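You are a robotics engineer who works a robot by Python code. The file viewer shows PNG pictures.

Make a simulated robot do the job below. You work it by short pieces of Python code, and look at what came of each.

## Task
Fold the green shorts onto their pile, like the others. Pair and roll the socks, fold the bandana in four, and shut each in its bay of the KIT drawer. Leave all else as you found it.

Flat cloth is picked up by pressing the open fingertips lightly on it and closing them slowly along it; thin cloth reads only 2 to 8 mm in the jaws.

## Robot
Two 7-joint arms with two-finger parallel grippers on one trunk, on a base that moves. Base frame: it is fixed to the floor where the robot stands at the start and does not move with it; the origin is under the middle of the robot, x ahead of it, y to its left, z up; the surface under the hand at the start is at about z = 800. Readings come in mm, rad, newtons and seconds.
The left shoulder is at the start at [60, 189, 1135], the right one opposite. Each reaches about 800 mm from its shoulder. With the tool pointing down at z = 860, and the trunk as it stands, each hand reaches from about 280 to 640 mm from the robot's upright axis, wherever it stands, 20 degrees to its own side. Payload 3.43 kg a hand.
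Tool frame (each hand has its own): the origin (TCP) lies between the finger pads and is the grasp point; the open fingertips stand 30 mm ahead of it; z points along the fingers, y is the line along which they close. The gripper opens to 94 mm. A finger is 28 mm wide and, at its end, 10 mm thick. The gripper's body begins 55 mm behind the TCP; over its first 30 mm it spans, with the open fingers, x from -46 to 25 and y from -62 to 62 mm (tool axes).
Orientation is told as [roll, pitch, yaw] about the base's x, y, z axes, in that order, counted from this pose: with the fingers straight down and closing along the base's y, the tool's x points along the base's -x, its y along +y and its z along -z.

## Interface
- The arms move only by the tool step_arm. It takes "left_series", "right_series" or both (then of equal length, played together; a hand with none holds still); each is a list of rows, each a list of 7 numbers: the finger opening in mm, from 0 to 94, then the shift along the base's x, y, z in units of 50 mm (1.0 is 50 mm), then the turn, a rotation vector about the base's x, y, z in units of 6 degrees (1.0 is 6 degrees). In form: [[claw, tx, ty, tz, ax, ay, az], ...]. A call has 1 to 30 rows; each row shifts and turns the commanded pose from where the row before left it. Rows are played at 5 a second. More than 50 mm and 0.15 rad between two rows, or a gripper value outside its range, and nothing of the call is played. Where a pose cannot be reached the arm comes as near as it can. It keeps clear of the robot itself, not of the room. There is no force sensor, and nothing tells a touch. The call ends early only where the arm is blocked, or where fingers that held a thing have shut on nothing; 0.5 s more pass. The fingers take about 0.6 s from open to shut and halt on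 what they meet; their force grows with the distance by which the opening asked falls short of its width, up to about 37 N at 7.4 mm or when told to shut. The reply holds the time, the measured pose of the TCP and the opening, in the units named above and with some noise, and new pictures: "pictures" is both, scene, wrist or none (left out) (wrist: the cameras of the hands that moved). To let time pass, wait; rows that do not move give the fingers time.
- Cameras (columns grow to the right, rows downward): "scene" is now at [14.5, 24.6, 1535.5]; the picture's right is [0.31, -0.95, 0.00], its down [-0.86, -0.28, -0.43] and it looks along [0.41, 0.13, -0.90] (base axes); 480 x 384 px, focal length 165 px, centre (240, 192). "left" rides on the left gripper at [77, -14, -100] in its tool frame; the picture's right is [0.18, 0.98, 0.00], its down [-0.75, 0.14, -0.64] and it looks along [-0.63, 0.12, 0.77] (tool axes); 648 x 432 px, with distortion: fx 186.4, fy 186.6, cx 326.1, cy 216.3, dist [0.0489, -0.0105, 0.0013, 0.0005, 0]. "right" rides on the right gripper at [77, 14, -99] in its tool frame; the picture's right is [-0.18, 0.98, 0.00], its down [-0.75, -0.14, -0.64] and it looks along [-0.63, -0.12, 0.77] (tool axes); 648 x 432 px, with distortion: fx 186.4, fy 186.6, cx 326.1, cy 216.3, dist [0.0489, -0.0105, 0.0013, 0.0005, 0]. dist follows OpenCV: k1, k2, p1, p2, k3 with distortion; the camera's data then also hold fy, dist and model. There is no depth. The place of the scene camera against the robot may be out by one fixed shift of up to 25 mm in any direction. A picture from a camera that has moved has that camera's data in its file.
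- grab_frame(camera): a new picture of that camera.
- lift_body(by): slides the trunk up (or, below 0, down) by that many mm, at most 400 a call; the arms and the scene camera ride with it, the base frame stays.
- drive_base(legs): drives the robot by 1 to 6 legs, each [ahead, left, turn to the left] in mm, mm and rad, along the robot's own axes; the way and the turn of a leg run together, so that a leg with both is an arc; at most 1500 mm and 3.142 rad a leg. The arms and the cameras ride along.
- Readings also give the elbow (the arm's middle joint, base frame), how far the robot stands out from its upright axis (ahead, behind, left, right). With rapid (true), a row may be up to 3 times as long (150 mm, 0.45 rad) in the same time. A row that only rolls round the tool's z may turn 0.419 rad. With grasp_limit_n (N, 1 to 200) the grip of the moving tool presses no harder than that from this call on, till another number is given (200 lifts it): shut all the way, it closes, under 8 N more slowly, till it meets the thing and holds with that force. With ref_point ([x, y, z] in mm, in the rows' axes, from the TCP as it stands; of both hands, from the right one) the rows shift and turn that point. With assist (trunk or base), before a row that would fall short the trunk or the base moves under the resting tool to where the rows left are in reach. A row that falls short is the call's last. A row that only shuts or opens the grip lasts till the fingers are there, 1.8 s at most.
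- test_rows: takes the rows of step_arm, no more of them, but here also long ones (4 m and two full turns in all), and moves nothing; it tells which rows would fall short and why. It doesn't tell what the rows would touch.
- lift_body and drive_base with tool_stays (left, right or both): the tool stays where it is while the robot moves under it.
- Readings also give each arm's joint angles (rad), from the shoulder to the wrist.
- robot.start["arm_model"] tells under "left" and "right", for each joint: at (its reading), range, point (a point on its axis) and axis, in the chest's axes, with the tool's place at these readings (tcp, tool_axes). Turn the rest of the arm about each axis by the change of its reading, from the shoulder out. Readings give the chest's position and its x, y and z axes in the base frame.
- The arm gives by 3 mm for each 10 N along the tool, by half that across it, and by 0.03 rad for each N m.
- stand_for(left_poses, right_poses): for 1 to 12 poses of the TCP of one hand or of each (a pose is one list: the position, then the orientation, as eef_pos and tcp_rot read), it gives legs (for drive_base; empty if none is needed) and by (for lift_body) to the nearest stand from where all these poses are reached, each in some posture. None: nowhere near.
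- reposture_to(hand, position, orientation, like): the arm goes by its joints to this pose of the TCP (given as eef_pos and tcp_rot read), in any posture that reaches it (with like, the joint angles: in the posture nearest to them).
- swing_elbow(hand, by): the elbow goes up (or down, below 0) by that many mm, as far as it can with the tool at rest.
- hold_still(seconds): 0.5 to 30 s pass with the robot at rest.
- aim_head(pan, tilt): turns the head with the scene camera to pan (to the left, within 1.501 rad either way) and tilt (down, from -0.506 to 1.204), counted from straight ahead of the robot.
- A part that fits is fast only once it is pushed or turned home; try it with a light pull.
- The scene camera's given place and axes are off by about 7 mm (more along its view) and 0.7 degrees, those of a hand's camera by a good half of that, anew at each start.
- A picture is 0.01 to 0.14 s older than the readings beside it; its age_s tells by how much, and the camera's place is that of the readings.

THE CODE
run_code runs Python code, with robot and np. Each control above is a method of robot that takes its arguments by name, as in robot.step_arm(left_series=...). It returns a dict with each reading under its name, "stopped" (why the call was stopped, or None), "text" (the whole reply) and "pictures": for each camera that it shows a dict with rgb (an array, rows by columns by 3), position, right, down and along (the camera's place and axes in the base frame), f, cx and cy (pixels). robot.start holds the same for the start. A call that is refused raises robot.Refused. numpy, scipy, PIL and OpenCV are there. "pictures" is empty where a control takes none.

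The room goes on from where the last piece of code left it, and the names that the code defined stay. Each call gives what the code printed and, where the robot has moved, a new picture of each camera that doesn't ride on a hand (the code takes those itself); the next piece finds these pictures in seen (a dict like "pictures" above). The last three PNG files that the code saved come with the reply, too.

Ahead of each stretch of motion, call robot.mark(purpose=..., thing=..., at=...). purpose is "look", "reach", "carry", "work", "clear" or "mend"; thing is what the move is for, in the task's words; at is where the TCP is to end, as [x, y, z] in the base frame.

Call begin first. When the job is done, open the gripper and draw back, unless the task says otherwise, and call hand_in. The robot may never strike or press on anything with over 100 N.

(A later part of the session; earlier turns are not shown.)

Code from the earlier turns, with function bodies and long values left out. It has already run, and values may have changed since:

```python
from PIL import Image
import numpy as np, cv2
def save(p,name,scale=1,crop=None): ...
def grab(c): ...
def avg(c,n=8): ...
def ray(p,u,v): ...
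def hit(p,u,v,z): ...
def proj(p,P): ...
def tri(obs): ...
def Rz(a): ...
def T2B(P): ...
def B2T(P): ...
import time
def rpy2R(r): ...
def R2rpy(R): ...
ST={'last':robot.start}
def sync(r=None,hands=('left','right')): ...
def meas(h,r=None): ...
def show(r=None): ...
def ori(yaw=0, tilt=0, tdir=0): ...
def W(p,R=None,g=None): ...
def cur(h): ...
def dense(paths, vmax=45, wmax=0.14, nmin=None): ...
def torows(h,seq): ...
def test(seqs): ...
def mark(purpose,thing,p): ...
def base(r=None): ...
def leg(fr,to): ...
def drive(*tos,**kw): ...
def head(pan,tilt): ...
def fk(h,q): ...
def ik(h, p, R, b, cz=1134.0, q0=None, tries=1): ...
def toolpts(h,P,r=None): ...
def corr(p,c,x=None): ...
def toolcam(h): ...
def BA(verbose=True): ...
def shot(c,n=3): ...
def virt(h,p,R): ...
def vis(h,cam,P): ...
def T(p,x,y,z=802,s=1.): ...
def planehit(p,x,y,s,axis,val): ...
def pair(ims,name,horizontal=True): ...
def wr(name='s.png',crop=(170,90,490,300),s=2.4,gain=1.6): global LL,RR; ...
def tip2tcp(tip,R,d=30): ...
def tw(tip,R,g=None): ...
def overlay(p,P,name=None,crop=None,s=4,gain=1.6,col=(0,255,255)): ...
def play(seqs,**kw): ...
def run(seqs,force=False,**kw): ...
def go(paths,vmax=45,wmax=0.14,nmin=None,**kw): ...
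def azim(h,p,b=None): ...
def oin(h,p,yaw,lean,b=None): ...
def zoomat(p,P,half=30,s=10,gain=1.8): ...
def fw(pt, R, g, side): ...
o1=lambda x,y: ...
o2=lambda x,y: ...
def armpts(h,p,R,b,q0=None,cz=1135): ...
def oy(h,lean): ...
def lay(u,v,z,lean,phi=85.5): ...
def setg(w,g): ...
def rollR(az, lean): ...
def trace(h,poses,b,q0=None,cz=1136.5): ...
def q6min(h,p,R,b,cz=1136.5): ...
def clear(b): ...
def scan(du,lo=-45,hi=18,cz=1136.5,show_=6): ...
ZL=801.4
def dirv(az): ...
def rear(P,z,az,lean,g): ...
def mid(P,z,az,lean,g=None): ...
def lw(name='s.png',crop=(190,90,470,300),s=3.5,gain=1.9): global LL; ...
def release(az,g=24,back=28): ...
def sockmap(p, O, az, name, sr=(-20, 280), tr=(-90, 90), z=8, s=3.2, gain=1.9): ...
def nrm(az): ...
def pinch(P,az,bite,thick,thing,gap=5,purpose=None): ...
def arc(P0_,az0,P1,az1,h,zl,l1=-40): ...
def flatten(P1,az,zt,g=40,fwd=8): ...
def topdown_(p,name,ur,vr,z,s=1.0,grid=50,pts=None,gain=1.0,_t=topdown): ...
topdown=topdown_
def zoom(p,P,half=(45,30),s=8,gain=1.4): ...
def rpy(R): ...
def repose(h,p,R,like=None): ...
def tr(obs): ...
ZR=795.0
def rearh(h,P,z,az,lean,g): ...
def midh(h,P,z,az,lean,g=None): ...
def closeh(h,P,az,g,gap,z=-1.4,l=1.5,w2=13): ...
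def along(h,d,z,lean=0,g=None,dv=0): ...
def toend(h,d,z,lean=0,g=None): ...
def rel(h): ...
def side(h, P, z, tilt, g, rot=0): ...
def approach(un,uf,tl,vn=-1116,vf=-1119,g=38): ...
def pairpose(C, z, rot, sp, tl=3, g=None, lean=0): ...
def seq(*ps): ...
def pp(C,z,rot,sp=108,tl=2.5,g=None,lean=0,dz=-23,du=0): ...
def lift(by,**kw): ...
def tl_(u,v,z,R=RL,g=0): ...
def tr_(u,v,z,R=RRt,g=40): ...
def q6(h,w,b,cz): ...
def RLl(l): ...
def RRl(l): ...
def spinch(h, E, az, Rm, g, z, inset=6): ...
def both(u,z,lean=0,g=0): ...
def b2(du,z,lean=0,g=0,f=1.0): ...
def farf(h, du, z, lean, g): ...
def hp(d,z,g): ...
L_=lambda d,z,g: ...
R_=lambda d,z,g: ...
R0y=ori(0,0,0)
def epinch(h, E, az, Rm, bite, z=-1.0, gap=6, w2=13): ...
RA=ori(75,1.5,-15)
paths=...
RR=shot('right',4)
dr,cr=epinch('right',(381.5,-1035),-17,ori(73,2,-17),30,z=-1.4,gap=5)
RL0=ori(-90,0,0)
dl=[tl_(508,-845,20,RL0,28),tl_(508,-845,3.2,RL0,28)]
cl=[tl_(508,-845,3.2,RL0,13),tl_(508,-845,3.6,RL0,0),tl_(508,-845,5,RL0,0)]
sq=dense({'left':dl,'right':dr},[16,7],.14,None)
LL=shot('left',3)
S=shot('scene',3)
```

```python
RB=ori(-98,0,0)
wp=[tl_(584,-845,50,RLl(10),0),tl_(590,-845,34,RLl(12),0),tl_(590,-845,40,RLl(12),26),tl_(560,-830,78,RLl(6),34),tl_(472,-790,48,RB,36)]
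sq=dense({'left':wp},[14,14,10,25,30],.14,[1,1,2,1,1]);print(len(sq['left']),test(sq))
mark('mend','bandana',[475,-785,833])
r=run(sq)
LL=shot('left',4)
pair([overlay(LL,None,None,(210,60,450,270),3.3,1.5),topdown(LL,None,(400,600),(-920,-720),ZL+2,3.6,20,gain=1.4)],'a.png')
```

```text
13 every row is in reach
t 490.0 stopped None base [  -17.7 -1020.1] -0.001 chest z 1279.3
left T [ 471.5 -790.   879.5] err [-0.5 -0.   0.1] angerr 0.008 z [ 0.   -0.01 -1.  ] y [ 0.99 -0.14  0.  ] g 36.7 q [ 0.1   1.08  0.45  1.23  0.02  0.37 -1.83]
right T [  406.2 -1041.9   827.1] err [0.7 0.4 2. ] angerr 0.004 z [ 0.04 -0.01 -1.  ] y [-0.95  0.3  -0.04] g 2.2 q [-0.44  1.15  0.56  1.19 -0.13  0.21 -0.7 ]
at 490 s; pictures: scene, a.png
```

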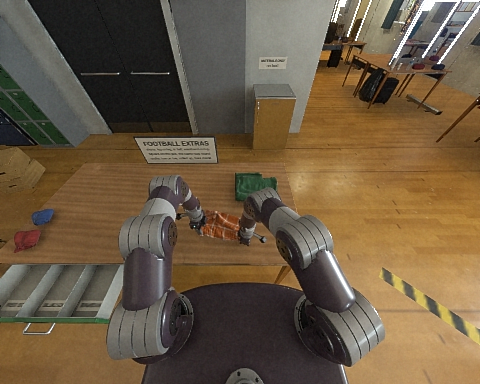

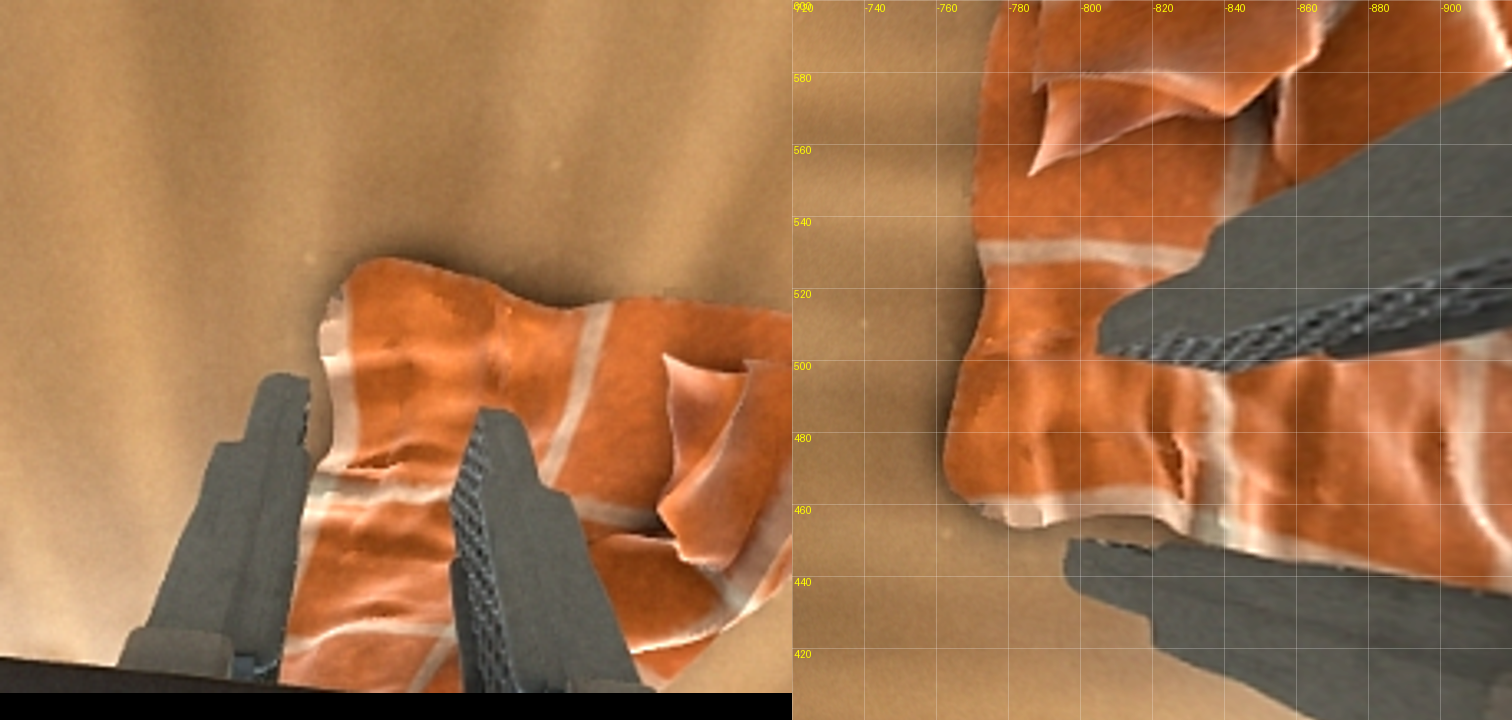

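```python
dl,cl=epinch('left',(454.5,-788),-4,ori(-94,2,-4),29,z=-1.4,gap=5)
r=go({'left':dl},vmax=[16,7])
r=go({'left':cl},nmin=[4,1,1])
lw('a.png',(220,90,440,280),3.8,1.5)
pl=cur('left')[0];prr=cur('right')[0];print(np.linalg.norm(pl[:2]-prr[:2]))
```

```text
t 491.6 stopped None base [  -17.7 -1020.1] -0.001 chest z 1279.7
left T [ 464.6 -788.6  832.6] err [-0.8  0.1  2.6] angerr 0.006 z [ 0.03 -0.01 -1.  ] y [ 1.   -0.07  0.03] g 34.0 q [ 0.11  1.21  0.47  1.15  0.04  0.28 -1.78]
right T [  405.6 -1042.5   827. ] err [ 0.  -0.2  1.9] angerr 0.006 z [ 0.04 -0.01 -1.  ] y [-0.95  0.3  -0.04] g 2.2 q [-0.44  1.15  0.56  1.19 -0.13  0.21 -0.7 ]
t 493.0 stopped None base [  -17.7 -1020.1] -0.001 chest z 1279.5
left T [ 478.  -789.5  832.8] err [-0.7  0.2  1.3] angerr 0.004 z [ 0.04 -0.   -1.  ] y [ 1.   -0.07  0.04] g 2.4 q [ 0.1   1.24  0.44  1.11  0.02  0.31 -1.75]
right T [  405.8 -1042.4   827. ] err [ 0.3 -0.1  1.9] angerr 0.004 z [ 0.04 -0.01 -1.  ] y [-0.95  0.3  -0.04] g 2.2 q [-0.44  1.15  0.56  1.19 -0.13  0.21 -0.71]
263.02255030616453
at 493 s; pictures: scene, a.png
```

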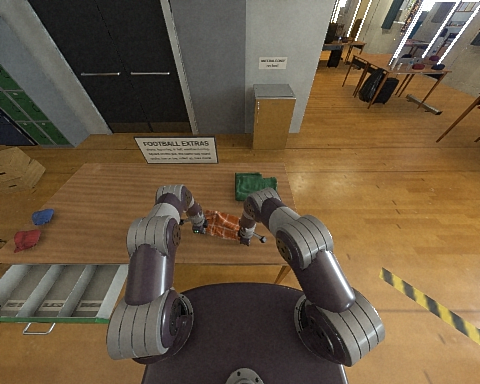

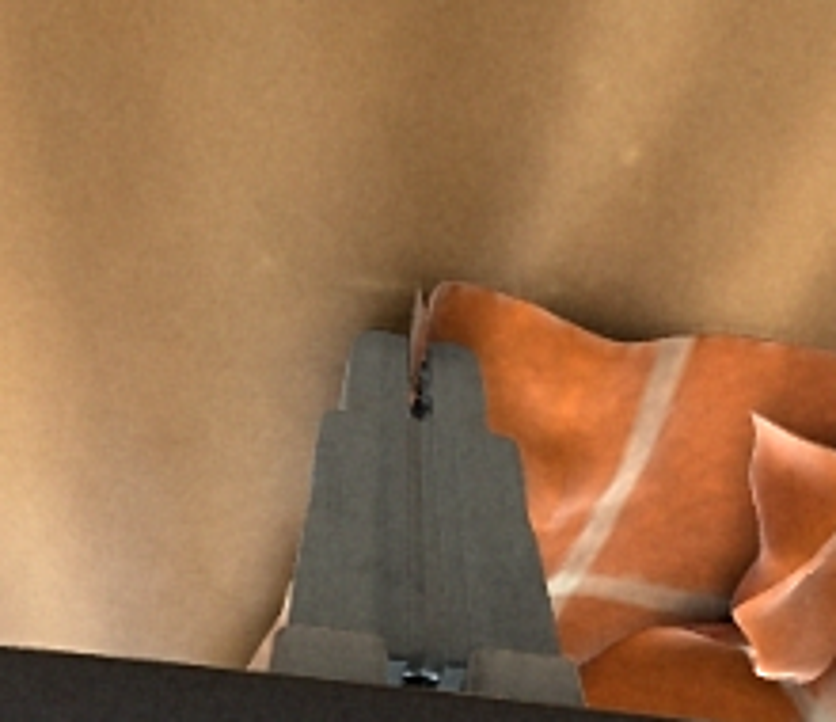

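```python
paths={'left':[tl_(479,-789,20,ori(-93,1,0)),tl_(490,-786,120,RLl(2)),tl_(520,-783,230,RLl(8)),tl_(546,-783,300,RLl(14)),tl_(552,-783,318,RLl(16))],
       'right':[tr_(410,-1043,20,ori(76,1,0),0),tr_(465,-1054,120,ori(86,2,0),0),tr_(517,-1056,230,RRl(8),0),tr_(546,-1056,300,RRl(14),0),tr_(552,-1056,318,RRl(16),0)]}
sq=dense(paths,[14,26,26,20,10],.12,None);print(len(sq['left']),test(sq))
mark('mend','bandana',[545,-783,1148])
r=run(sq)
time.sleep(2) if 'time' in globals() else None
S=shot('scene',2);overlay(S,None,'c.png',(165,165,285,245),9,1.3)
wr('a.png',(220,90,450,290),3.4,1.4)
```

```text
18 every row is in reach
t 497.1 stopped None base [  -17.7 -1020.1] -0.001 chest z 1279.5
left T [ 543.1 -784.1 1149.3] err [-0.6 -1.1  1.1] angerr 0.006 z [ 0.27 -0.   -0.96] y [ 0.96 -0.    0.27] g 2.4 q [ 0.11  0.51  0.33  1.44  0.06  0.58 -1.73]
right T [  544.3 -1055.   1143.4] err [0.6 1.  1.6] angerr 0.005 z [ 0.27  0.   -0.96] y [-0.96 -0.   -0.27] g 2.2 q [-0.33  0.6   0.31  1.32 -0.14  0.65 -1.14]
at 500 s; pictures: scene, c.png, a.png
```

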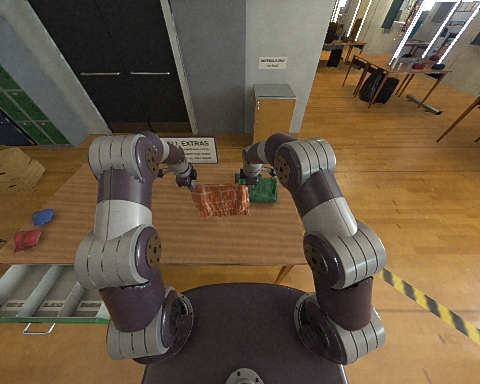

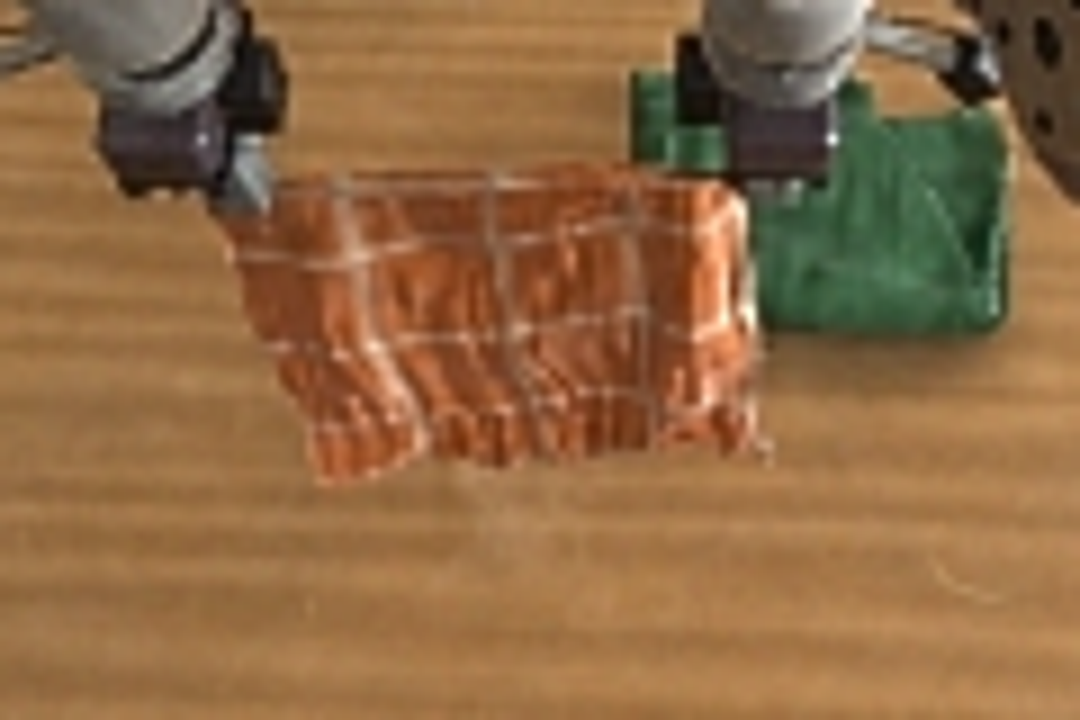

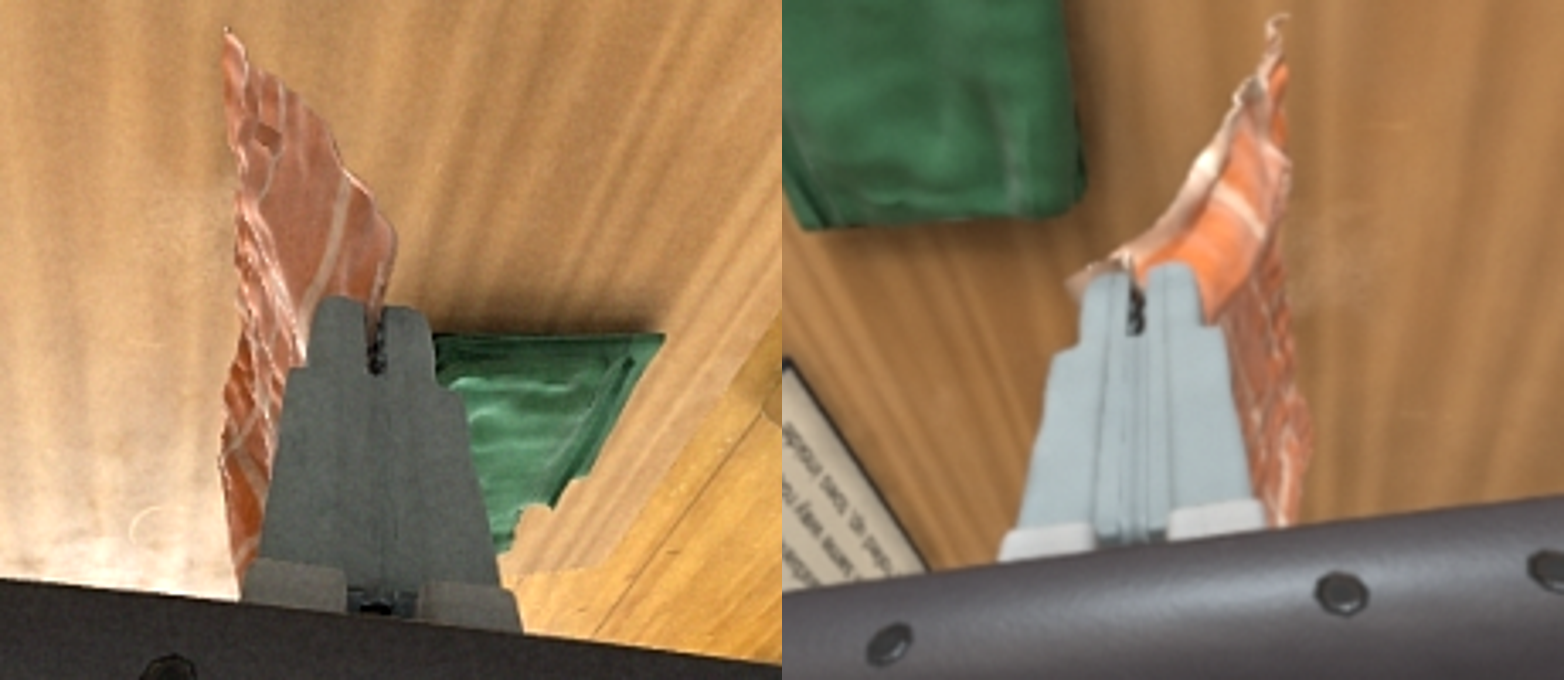

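```python
def both(u,z,lean=0,g=0): return {'left':tl_(u,-783,z,RLl(lean),g),'right':tr_(u,-1056,z,RRl(lean),g)}
sq=dense(seq(both(546,302,14),both(530,282,11),both(502,256,8),both(445,196,3),both(400,148,0)),[10,11,14,18,16],.12,None);print(len(sq['left']),test(sq))
mark('work','bandana',[400,-783,980])
r=run(sq)
LL=shot('left',4);RR=shot('right',4)
pair([overlay(LL,None,None,(280,70,480,240),4,1.5),overlay(RR,None,None,(170,70,370,240),4,1.5)],'a.png')
pair([topdown(LL,None,(370,600),(-940,-730),ZL+2,3.6,20,gain=1.4),topdown(RR,None,(370,600),(-1110,-900),ZR+2,3.6,20,gain=1.4)],'c.png')
S=shot('scene',3);topdown(S,'b.png',(350,660),(-1130,-690),802,2.6,50,gain=1.4)
```

```text
18 every row is in reach
t 503.7 stopped None base [  -17.7 -1020.1] -0.001 chest z 1279.5
left T [ 399.4 -782.9  979.6] err [-0.6  0.1  0.2] angerr 0.012 z [-0.01 -0.01 -1.  ] y [ 1. -0. -0.] g 2.4 q [ 0.14  0.61  0.59  1.65  0.03  0.29 -1.74]
right T [  399.7 -1054.7   973.9] err [-0.3  1.3  0.9] angerr 0.008 z [ 0.  0. -1.] y [-1. -0. -0.] g 2.2 q [-0.41  0.68  0.56  1.54  0.    0.35 -1.18]
at 504 s; pictures: scene, a.png, c.png, b.png
```

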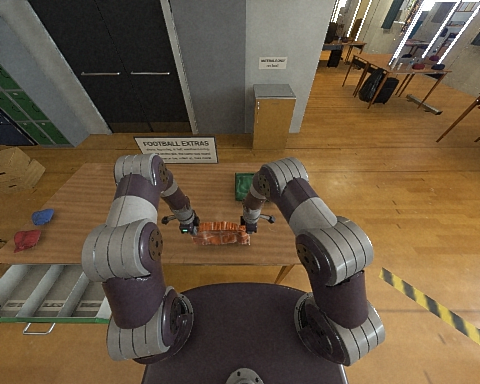

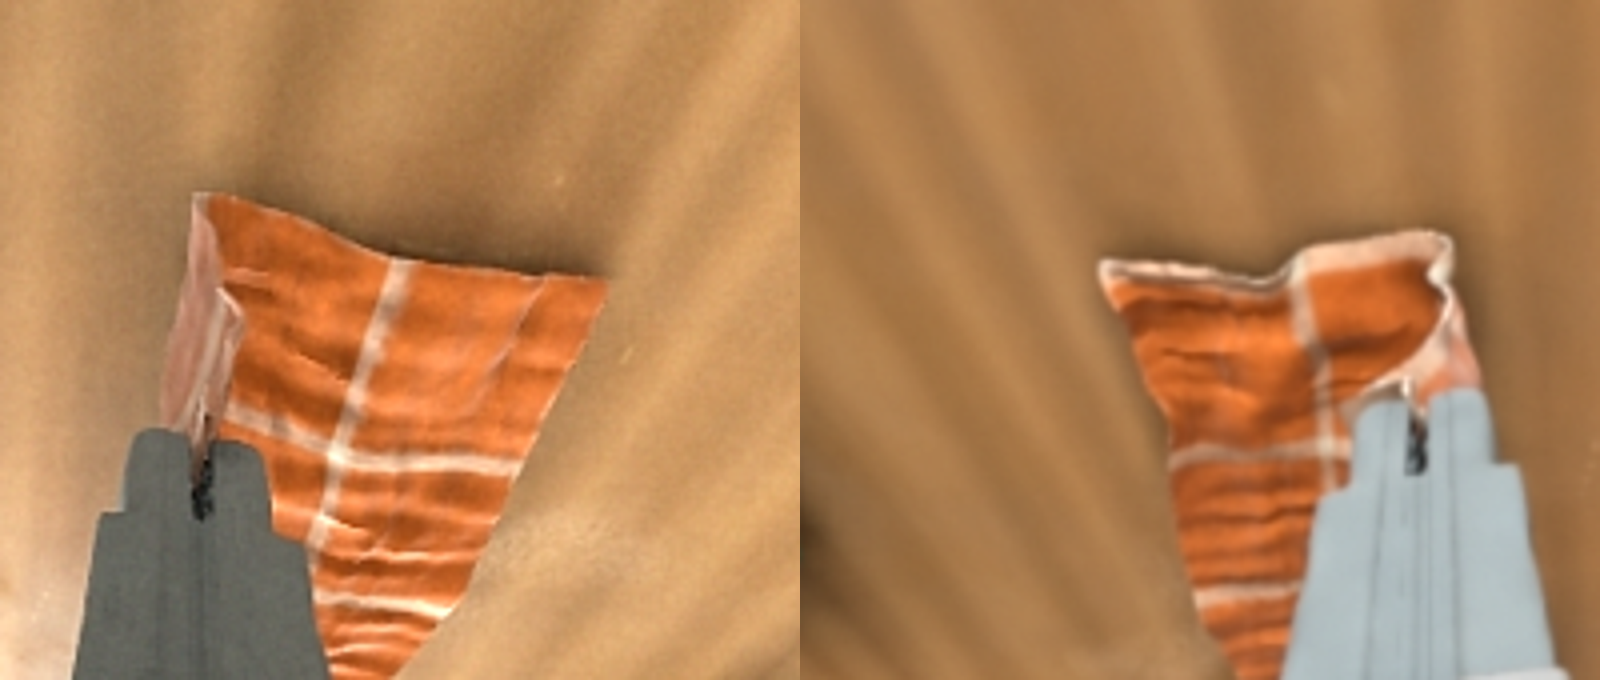

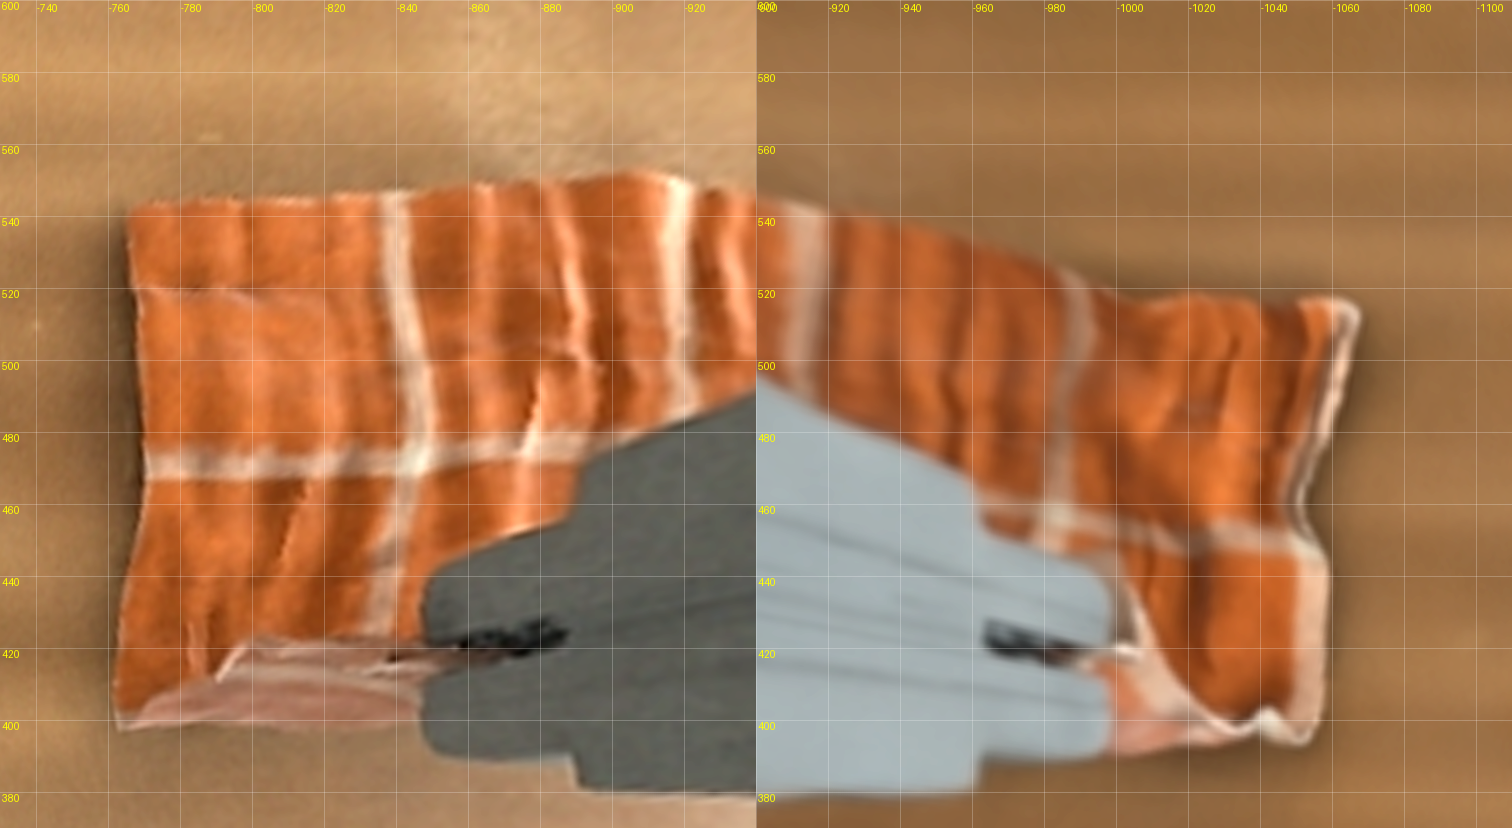

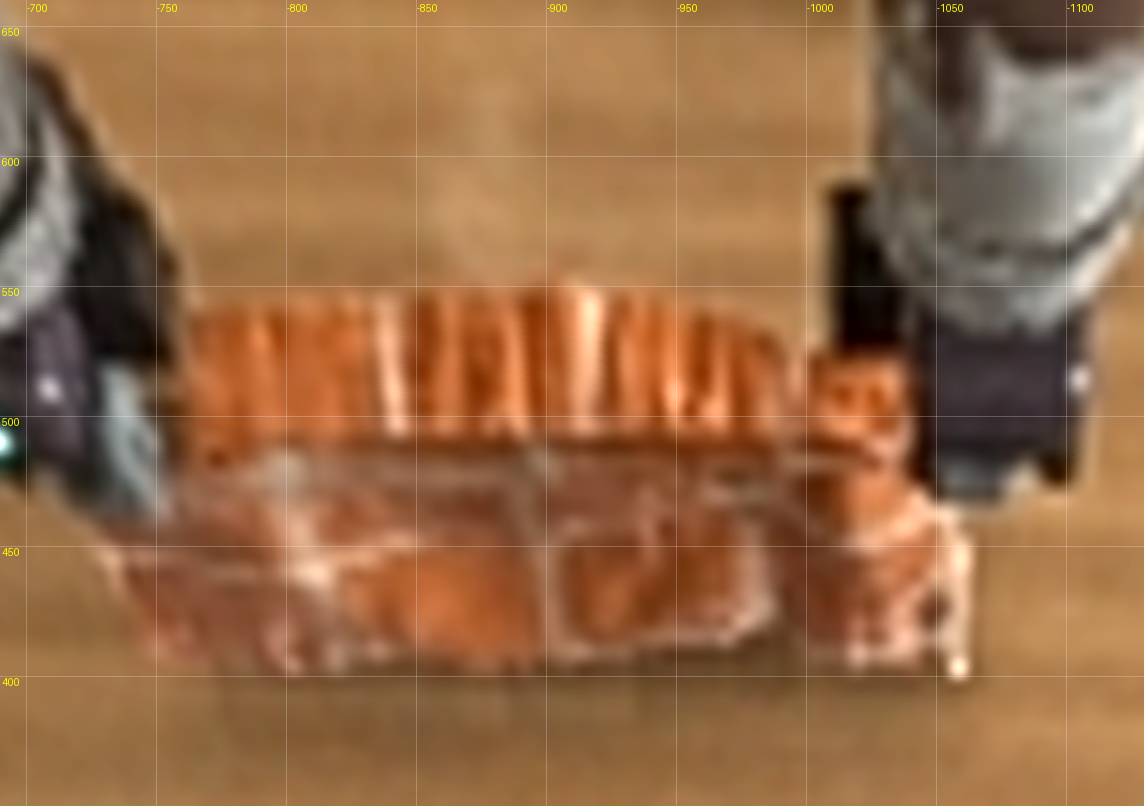

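```python
EB={'left':np.array([523,-781.]),'right':np.array([503,-1050.])}
def b3(ul,zl,ur,zr,lean=0): return {'left':tl_(ul,-782,zl,RLl(lean),0),'right':tr_(ur,-1053,zr,RRl(lean),0)}
def b2(du,z,lean=0,g=0): return {'left':tl_(EB['left'][0]+du,EB['left'][1],z,RLl(lean),g),'right':tr_(EB['right'][0]+du,EB['right'][1],z,RRl(lean),g)}
sq=dense(seq(b3(390,138,380,131),b3(402,130,390,122),b2(-85,98),b2(-40,54),b2(-10,22),b2(0,10)),[12,12,16,18,14,7],.12,None);print(len(sq['left']),test(sq))
mark('work','bandana',[523,-781,841])
r=run(sq)
LL=shot('left',4);RR=shot('right',4)
pair([overlay(LL,None,None,(200,100,420,270),3.6,1.5),overlay(RR,None,None,(240,100,460,270),3.6,1.5)],'a.png')
pair([topdown(LL,None,(360,590),(-940,-730),ZL+2,3.6,20,gain=1.4),topdown(RR,None,(360,590),(-1110,-900),ZR+2,3.6,20,gain=1.4)],'c.png')
S=shot('scene',3);topdown(S,'b.png',(330,640),(-1130,-690),802,2.6,50,gain=1.4)
```

```text
20 every row is in reach
t 508.6 stopped None base [  -17.7 -1020.1] -0.001 chest z 1279.5
left T [ 522.3 -780.4  841.4] err [-0.7  0.6  0. ] angerr 0.011 z [-0.01 -0.01 -1.  ] y [ 1. -0. -0.] g 2.4 q [ 0.11  1.37  0.31  0.89  0.01  0.56 -1.7 ]
right T [  502.4 -1049.3   835.2] err [-0.6  0.7  0.2] angerr 0.005 z [-0.  0. -1.] y [-1. -0.  0.] g 2.2 q [-0.33  1.41  0.3   0.85  0.    0.58 -1.24]
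at 509 s; pictures: scene, a.png, c.png, b.png
```

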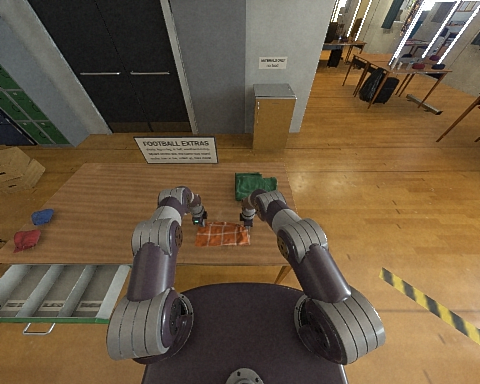

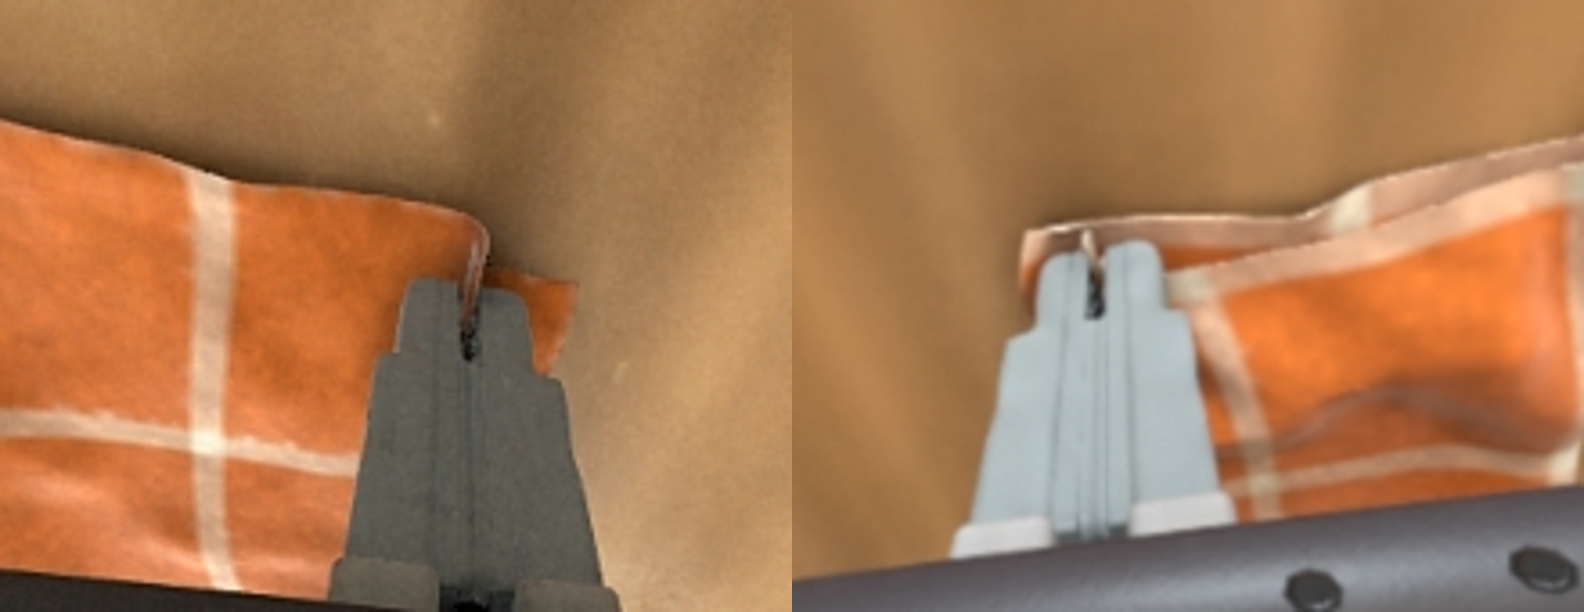

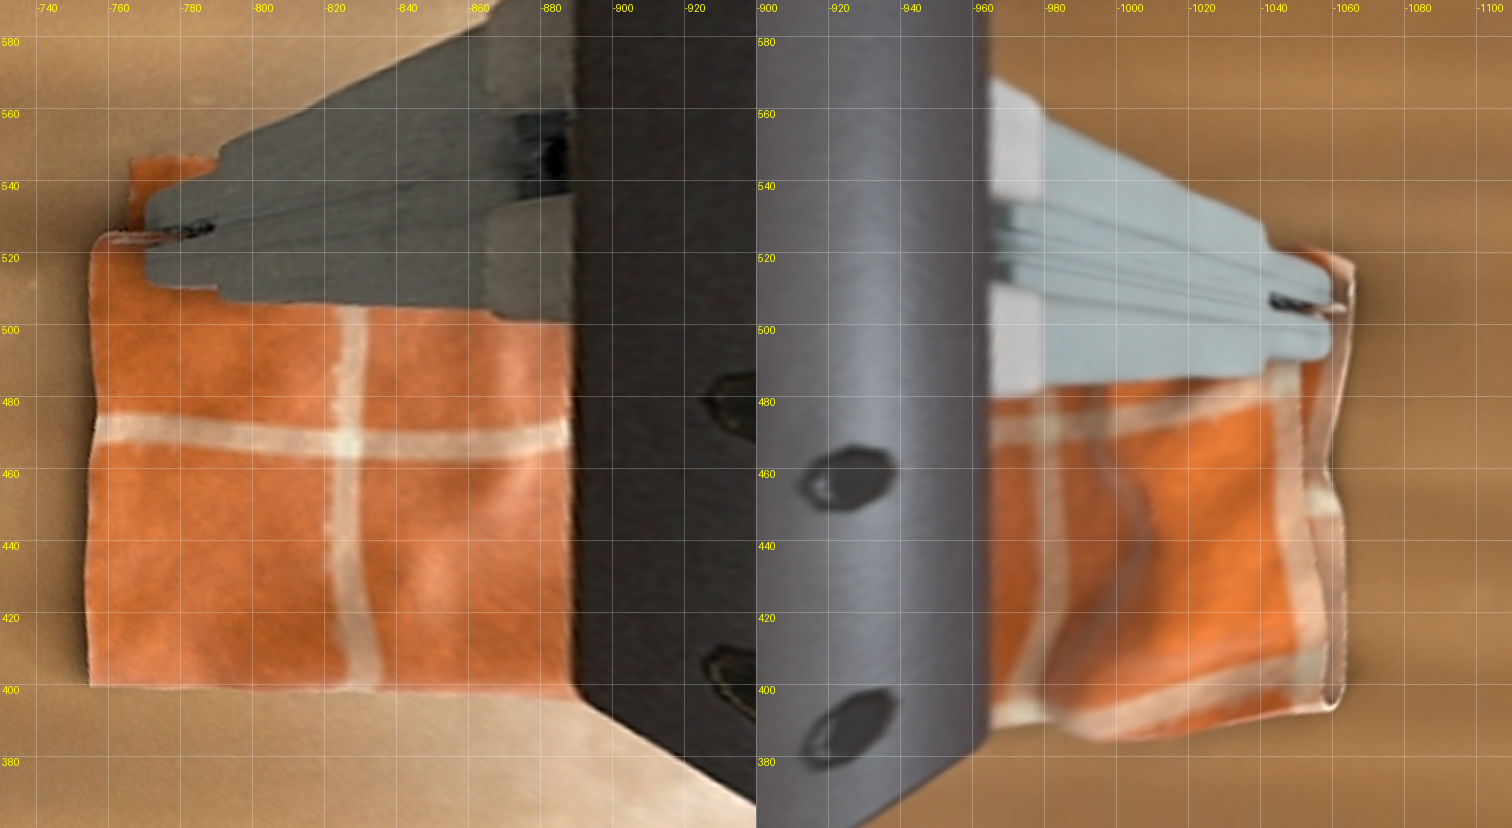

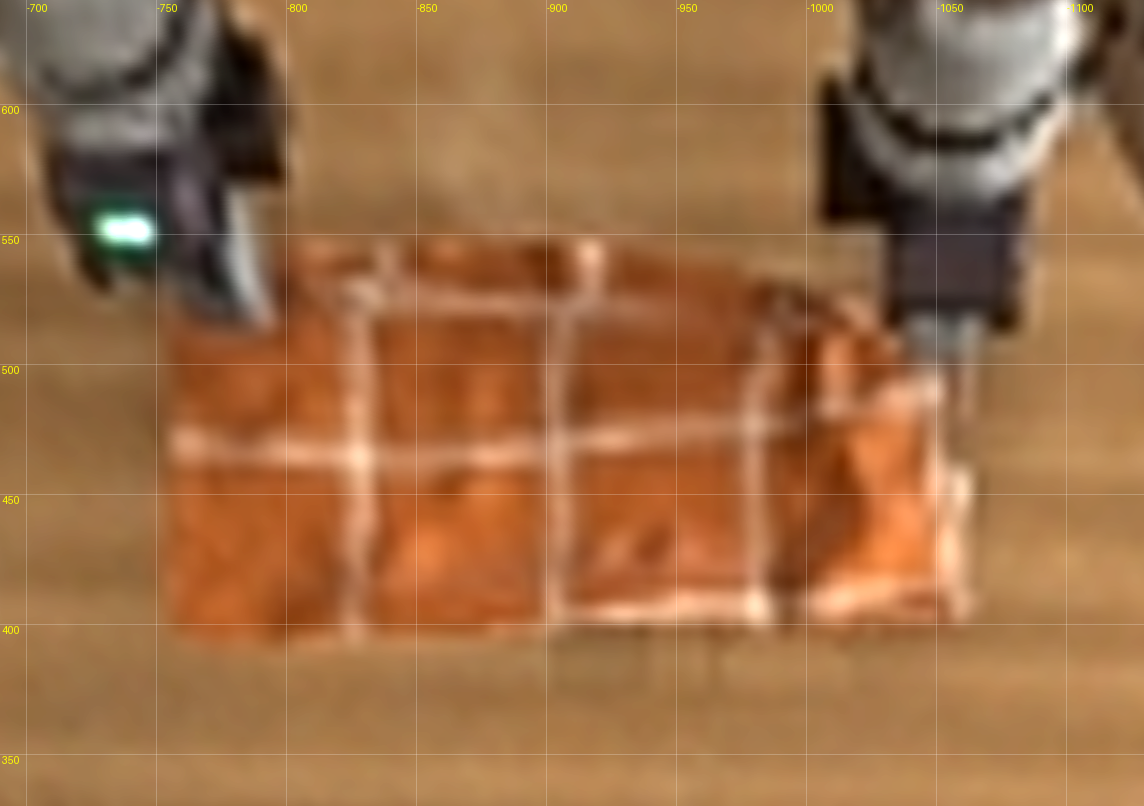

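```python
S=shot('scene',4)
topdown(S,'a.png',(280,700),(-1200,-620),802,1.8,50,gain=1.3)
wr('b.png',(130,60,530,330),2.2,1.6)
Image.fromarray(S['rgb'].astype(np.uint8)).resize((960,768),Image.LANCZOS).save('c.png')
print(cur('left'),cur('right'),base())
print(ST['last']['text'])
```

```text
(array([ 523. , -781. ,  841.4]), array([[-5.65820918e-17,  1.00000000e+00,  0.00000000e+00],
       [ 1.00000000e+00,  5.03767074e-17,  0.00000000e+00],
       [ 0.00000000e+00,  0.00000000e+00, -1.00000000e+00]]), 0.0) (array([  503., -1050.,   835.]), array([[-5.44402107e-17, -1.00000000e+00,  0.00000000e+00],
       [-1.00000000e+00,  5.25185885e-17,  0.00000000e+00],
       [ 0.00000000e+00,  0.00000000e+00, -1.00000000e+00]]), 0.0) (np.float64(-17.71286883603909), np.float64(-1020.1223231934479), -0.0010000000000000009)
t: 508.6
left_eef_pos: [777.1, -527.1, 841.4]
left_tcp_rot: [-0.005, -0.009, -1.189]
left_gripper_width: 2.4
left_joint angles: [0.11, 1.372, 0.312, 0.894, 0.014, 0.565, -1.695]
left_elbow: [621.8, -609.0, 1259.0]
right_eef_pos: [859.7, -783.8, 835.2]
right_tcp_rot: [0.001, -0.004, 1.958]
right_gripper_width: 2.2
right_joint angles: [-0.333, 1.407, 0.304, 0.848, 0.005, 0.579, -1.244]
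right_elbow: [723.9, -903.0, 1249.0]
left joints allow a turn about the tool's z of: [1.222, -4.538]
right joints allow a turn about the tool's z of: [4.189, -1.745]
trunk travel left (down, up): [-852.0, 138.0]
robot x, y, heading: [366.7, -952.1, 0.384]
stands out: [590.0, 260.0, 340.0, 270.0]
chest position: [367.9, -951.5, 1279.5]
chest axes: [[0.9272, 0.3747, -0.0029], [-0.3747, 0.9272, -0.0007], [0.0024, 0.0017, 1.0]]
head pan, tilt: [0.0, 0.85]
at 509 s; pictures: a.png, b.png, c.png
```

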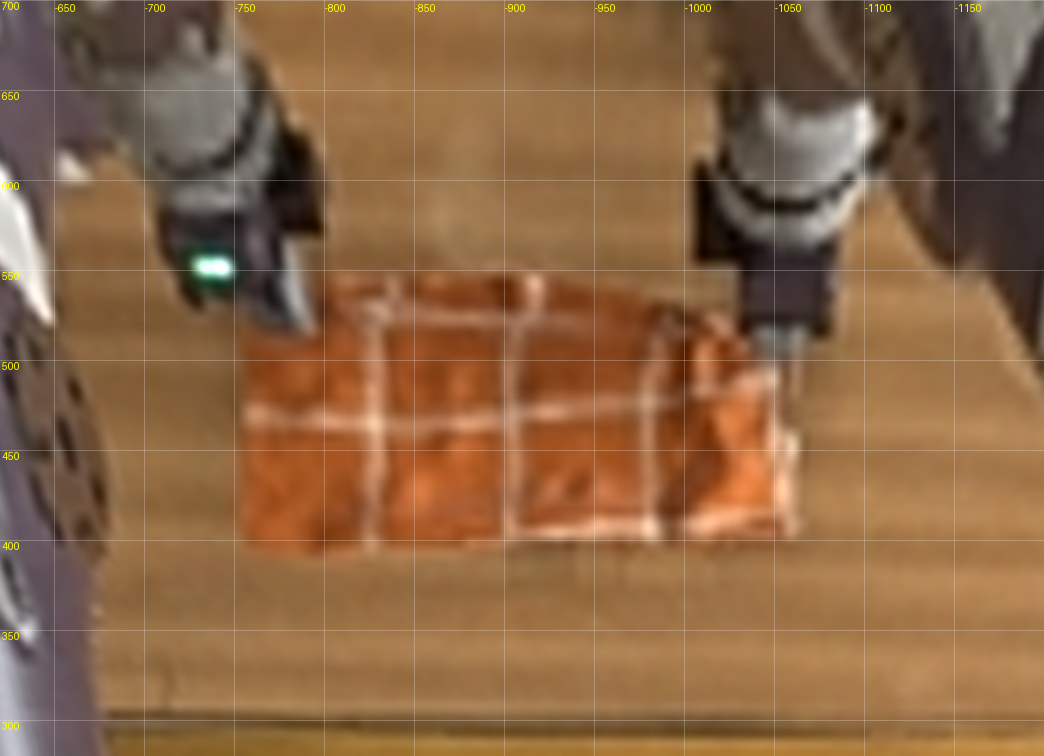

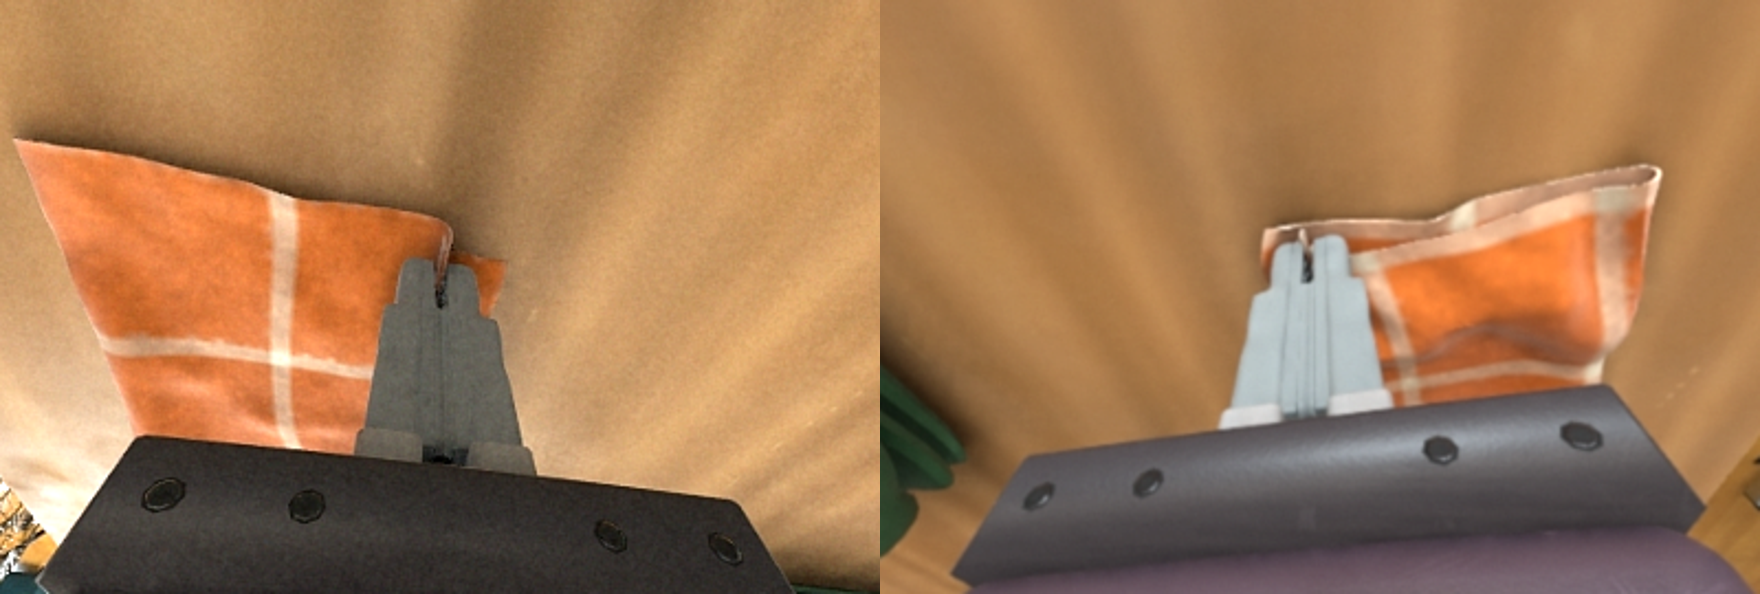

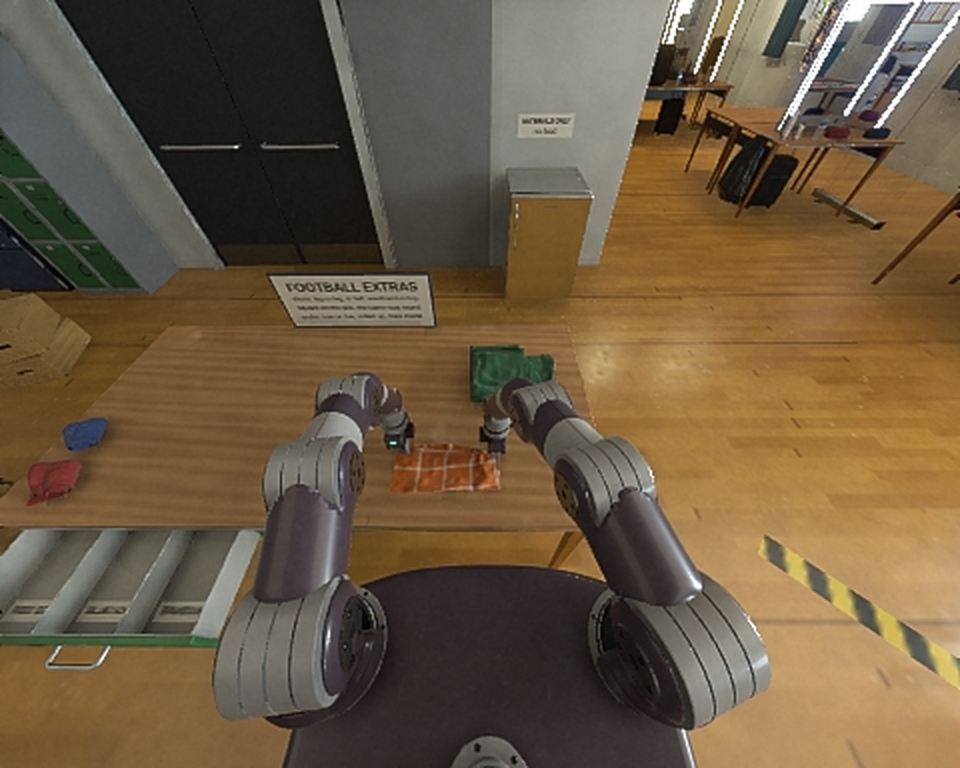

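```python
RR=shot('right',6)
overlay(RR,None,'a.png',(285,125,495,260),6,1.6)
topdown(RR,'b.png',(370,580),(-1110,-930),797,5,20,gain=1.5)
LL=shot('left',6)
topdown(LL,'c.png',(370,580),(-880,-720),803,5,20,gain=1.5)
```

```text
at 509 s; pictures: a.png, b.png, c.png
```

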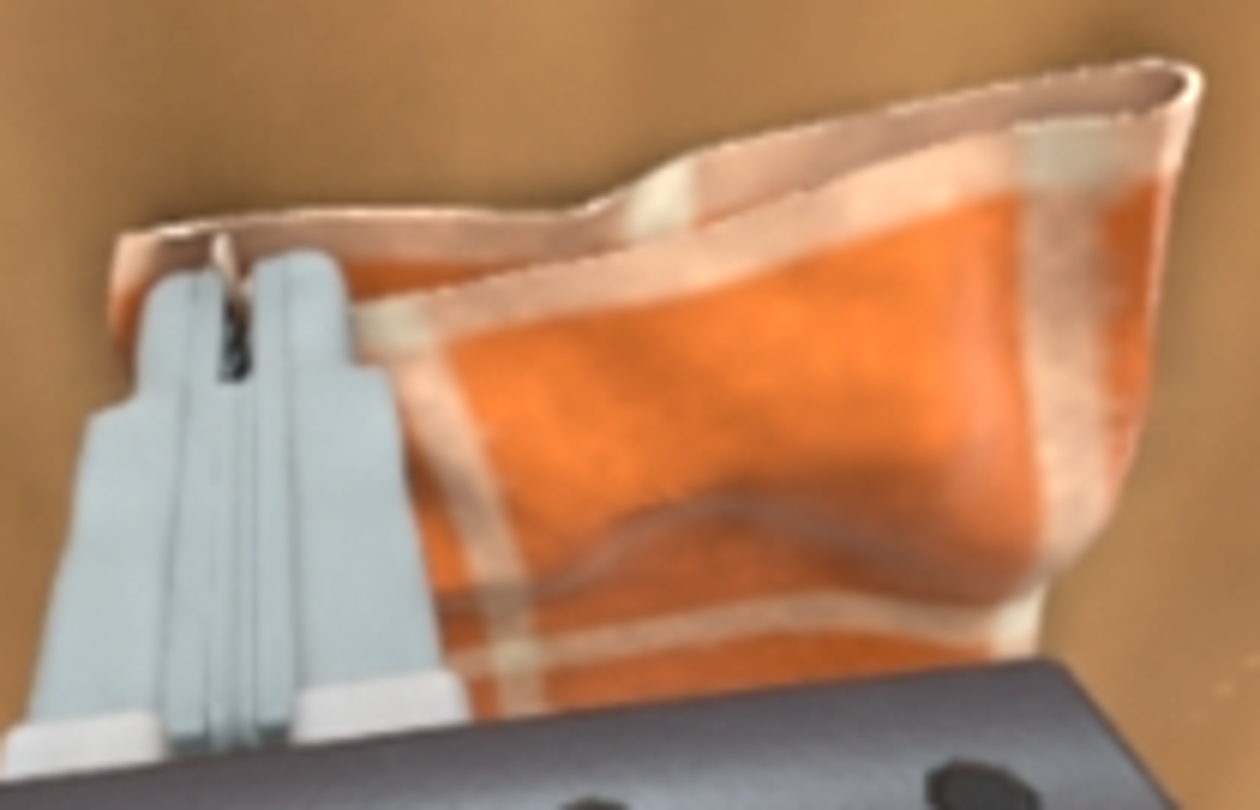

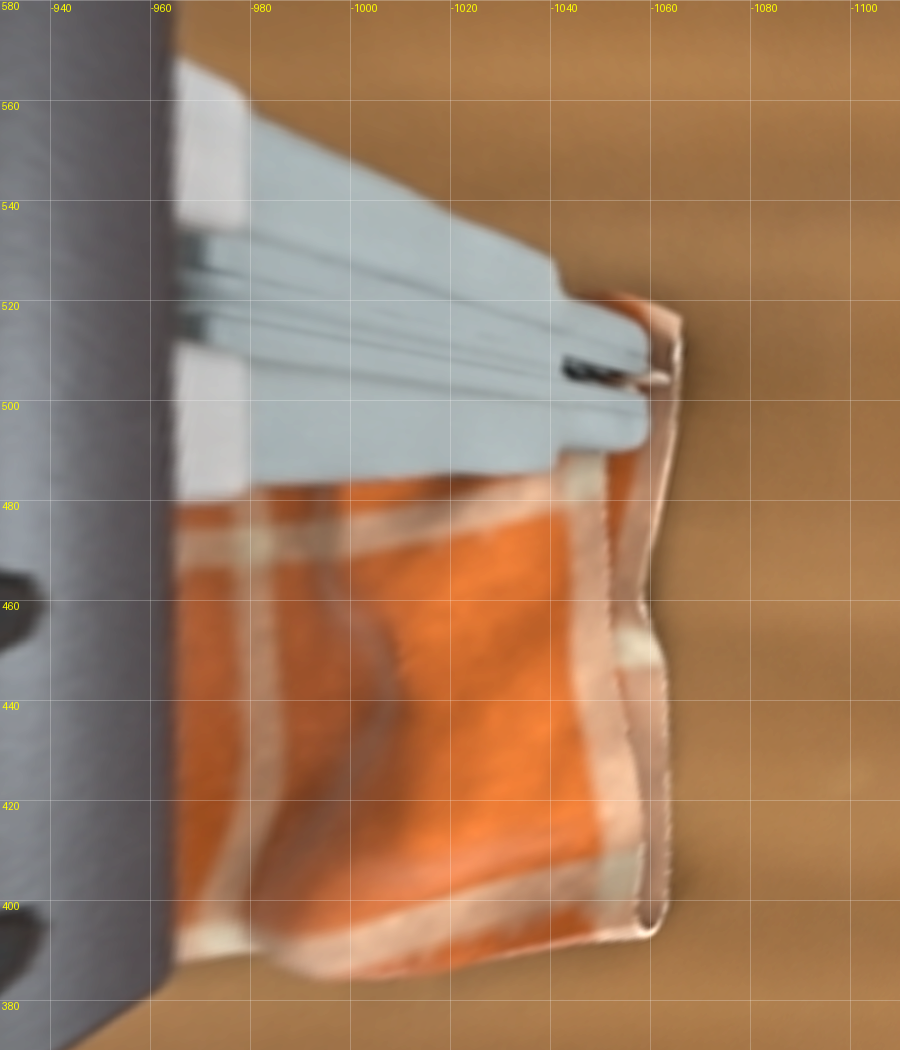

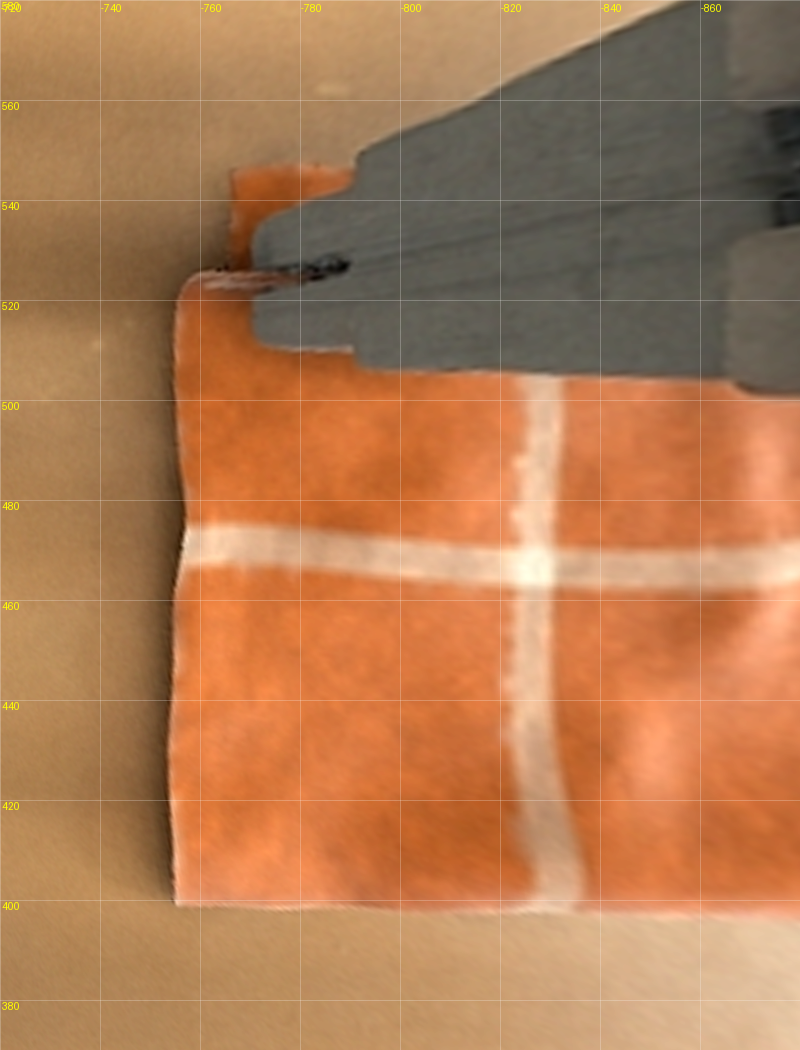

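```python
EB['right']=np.array([489.,-1071.])
mark('work','bandana',[*EB['right'],ZR+35])
r=go({'right':[tr_(494,-1066,10,RRl(0),0),tr_(489,-1071,5,RRl(0),0)]},vmax=12)
RR=shot('right',5)
overlay(RR,None,'a.png',(265,125,495,260),5,1.6)
topdown(RR,'b.png',(370,580),(-1130,-950),797,5,20,gain=1.5)
S=shot('scene',4)
topdown(S,'c.png',(330,620),(-1150,-700),802,2,50,gain=1.3)
```

```text
t 509.6 stopped None base [  -17.7 -1020.1] -0.001 chest z 1279.5
left T [ 522.1 -782.3  840.9] err [-0.9 -1.3 -0.5] angerr 0.013 z [-0.01 -0.01 -1.  ] y [ 1. -0. -0.] g 2.4 q [ 0.11  1.38  0.31  0.89  0.02  0.57 -1.7 ]
right T [  488.3 -1069.4   830.5] err [-0.7  1.6  0.5] angerr 0.009 z [ 0.    0.01 -1.  ] y [-1. -0. -0.] g 2.2 q [-0.3   1.35  0.37  0.93  0.02  0.49 -1.29]
at 510 s; pictures: scene, a.png, b.png, c.png
```

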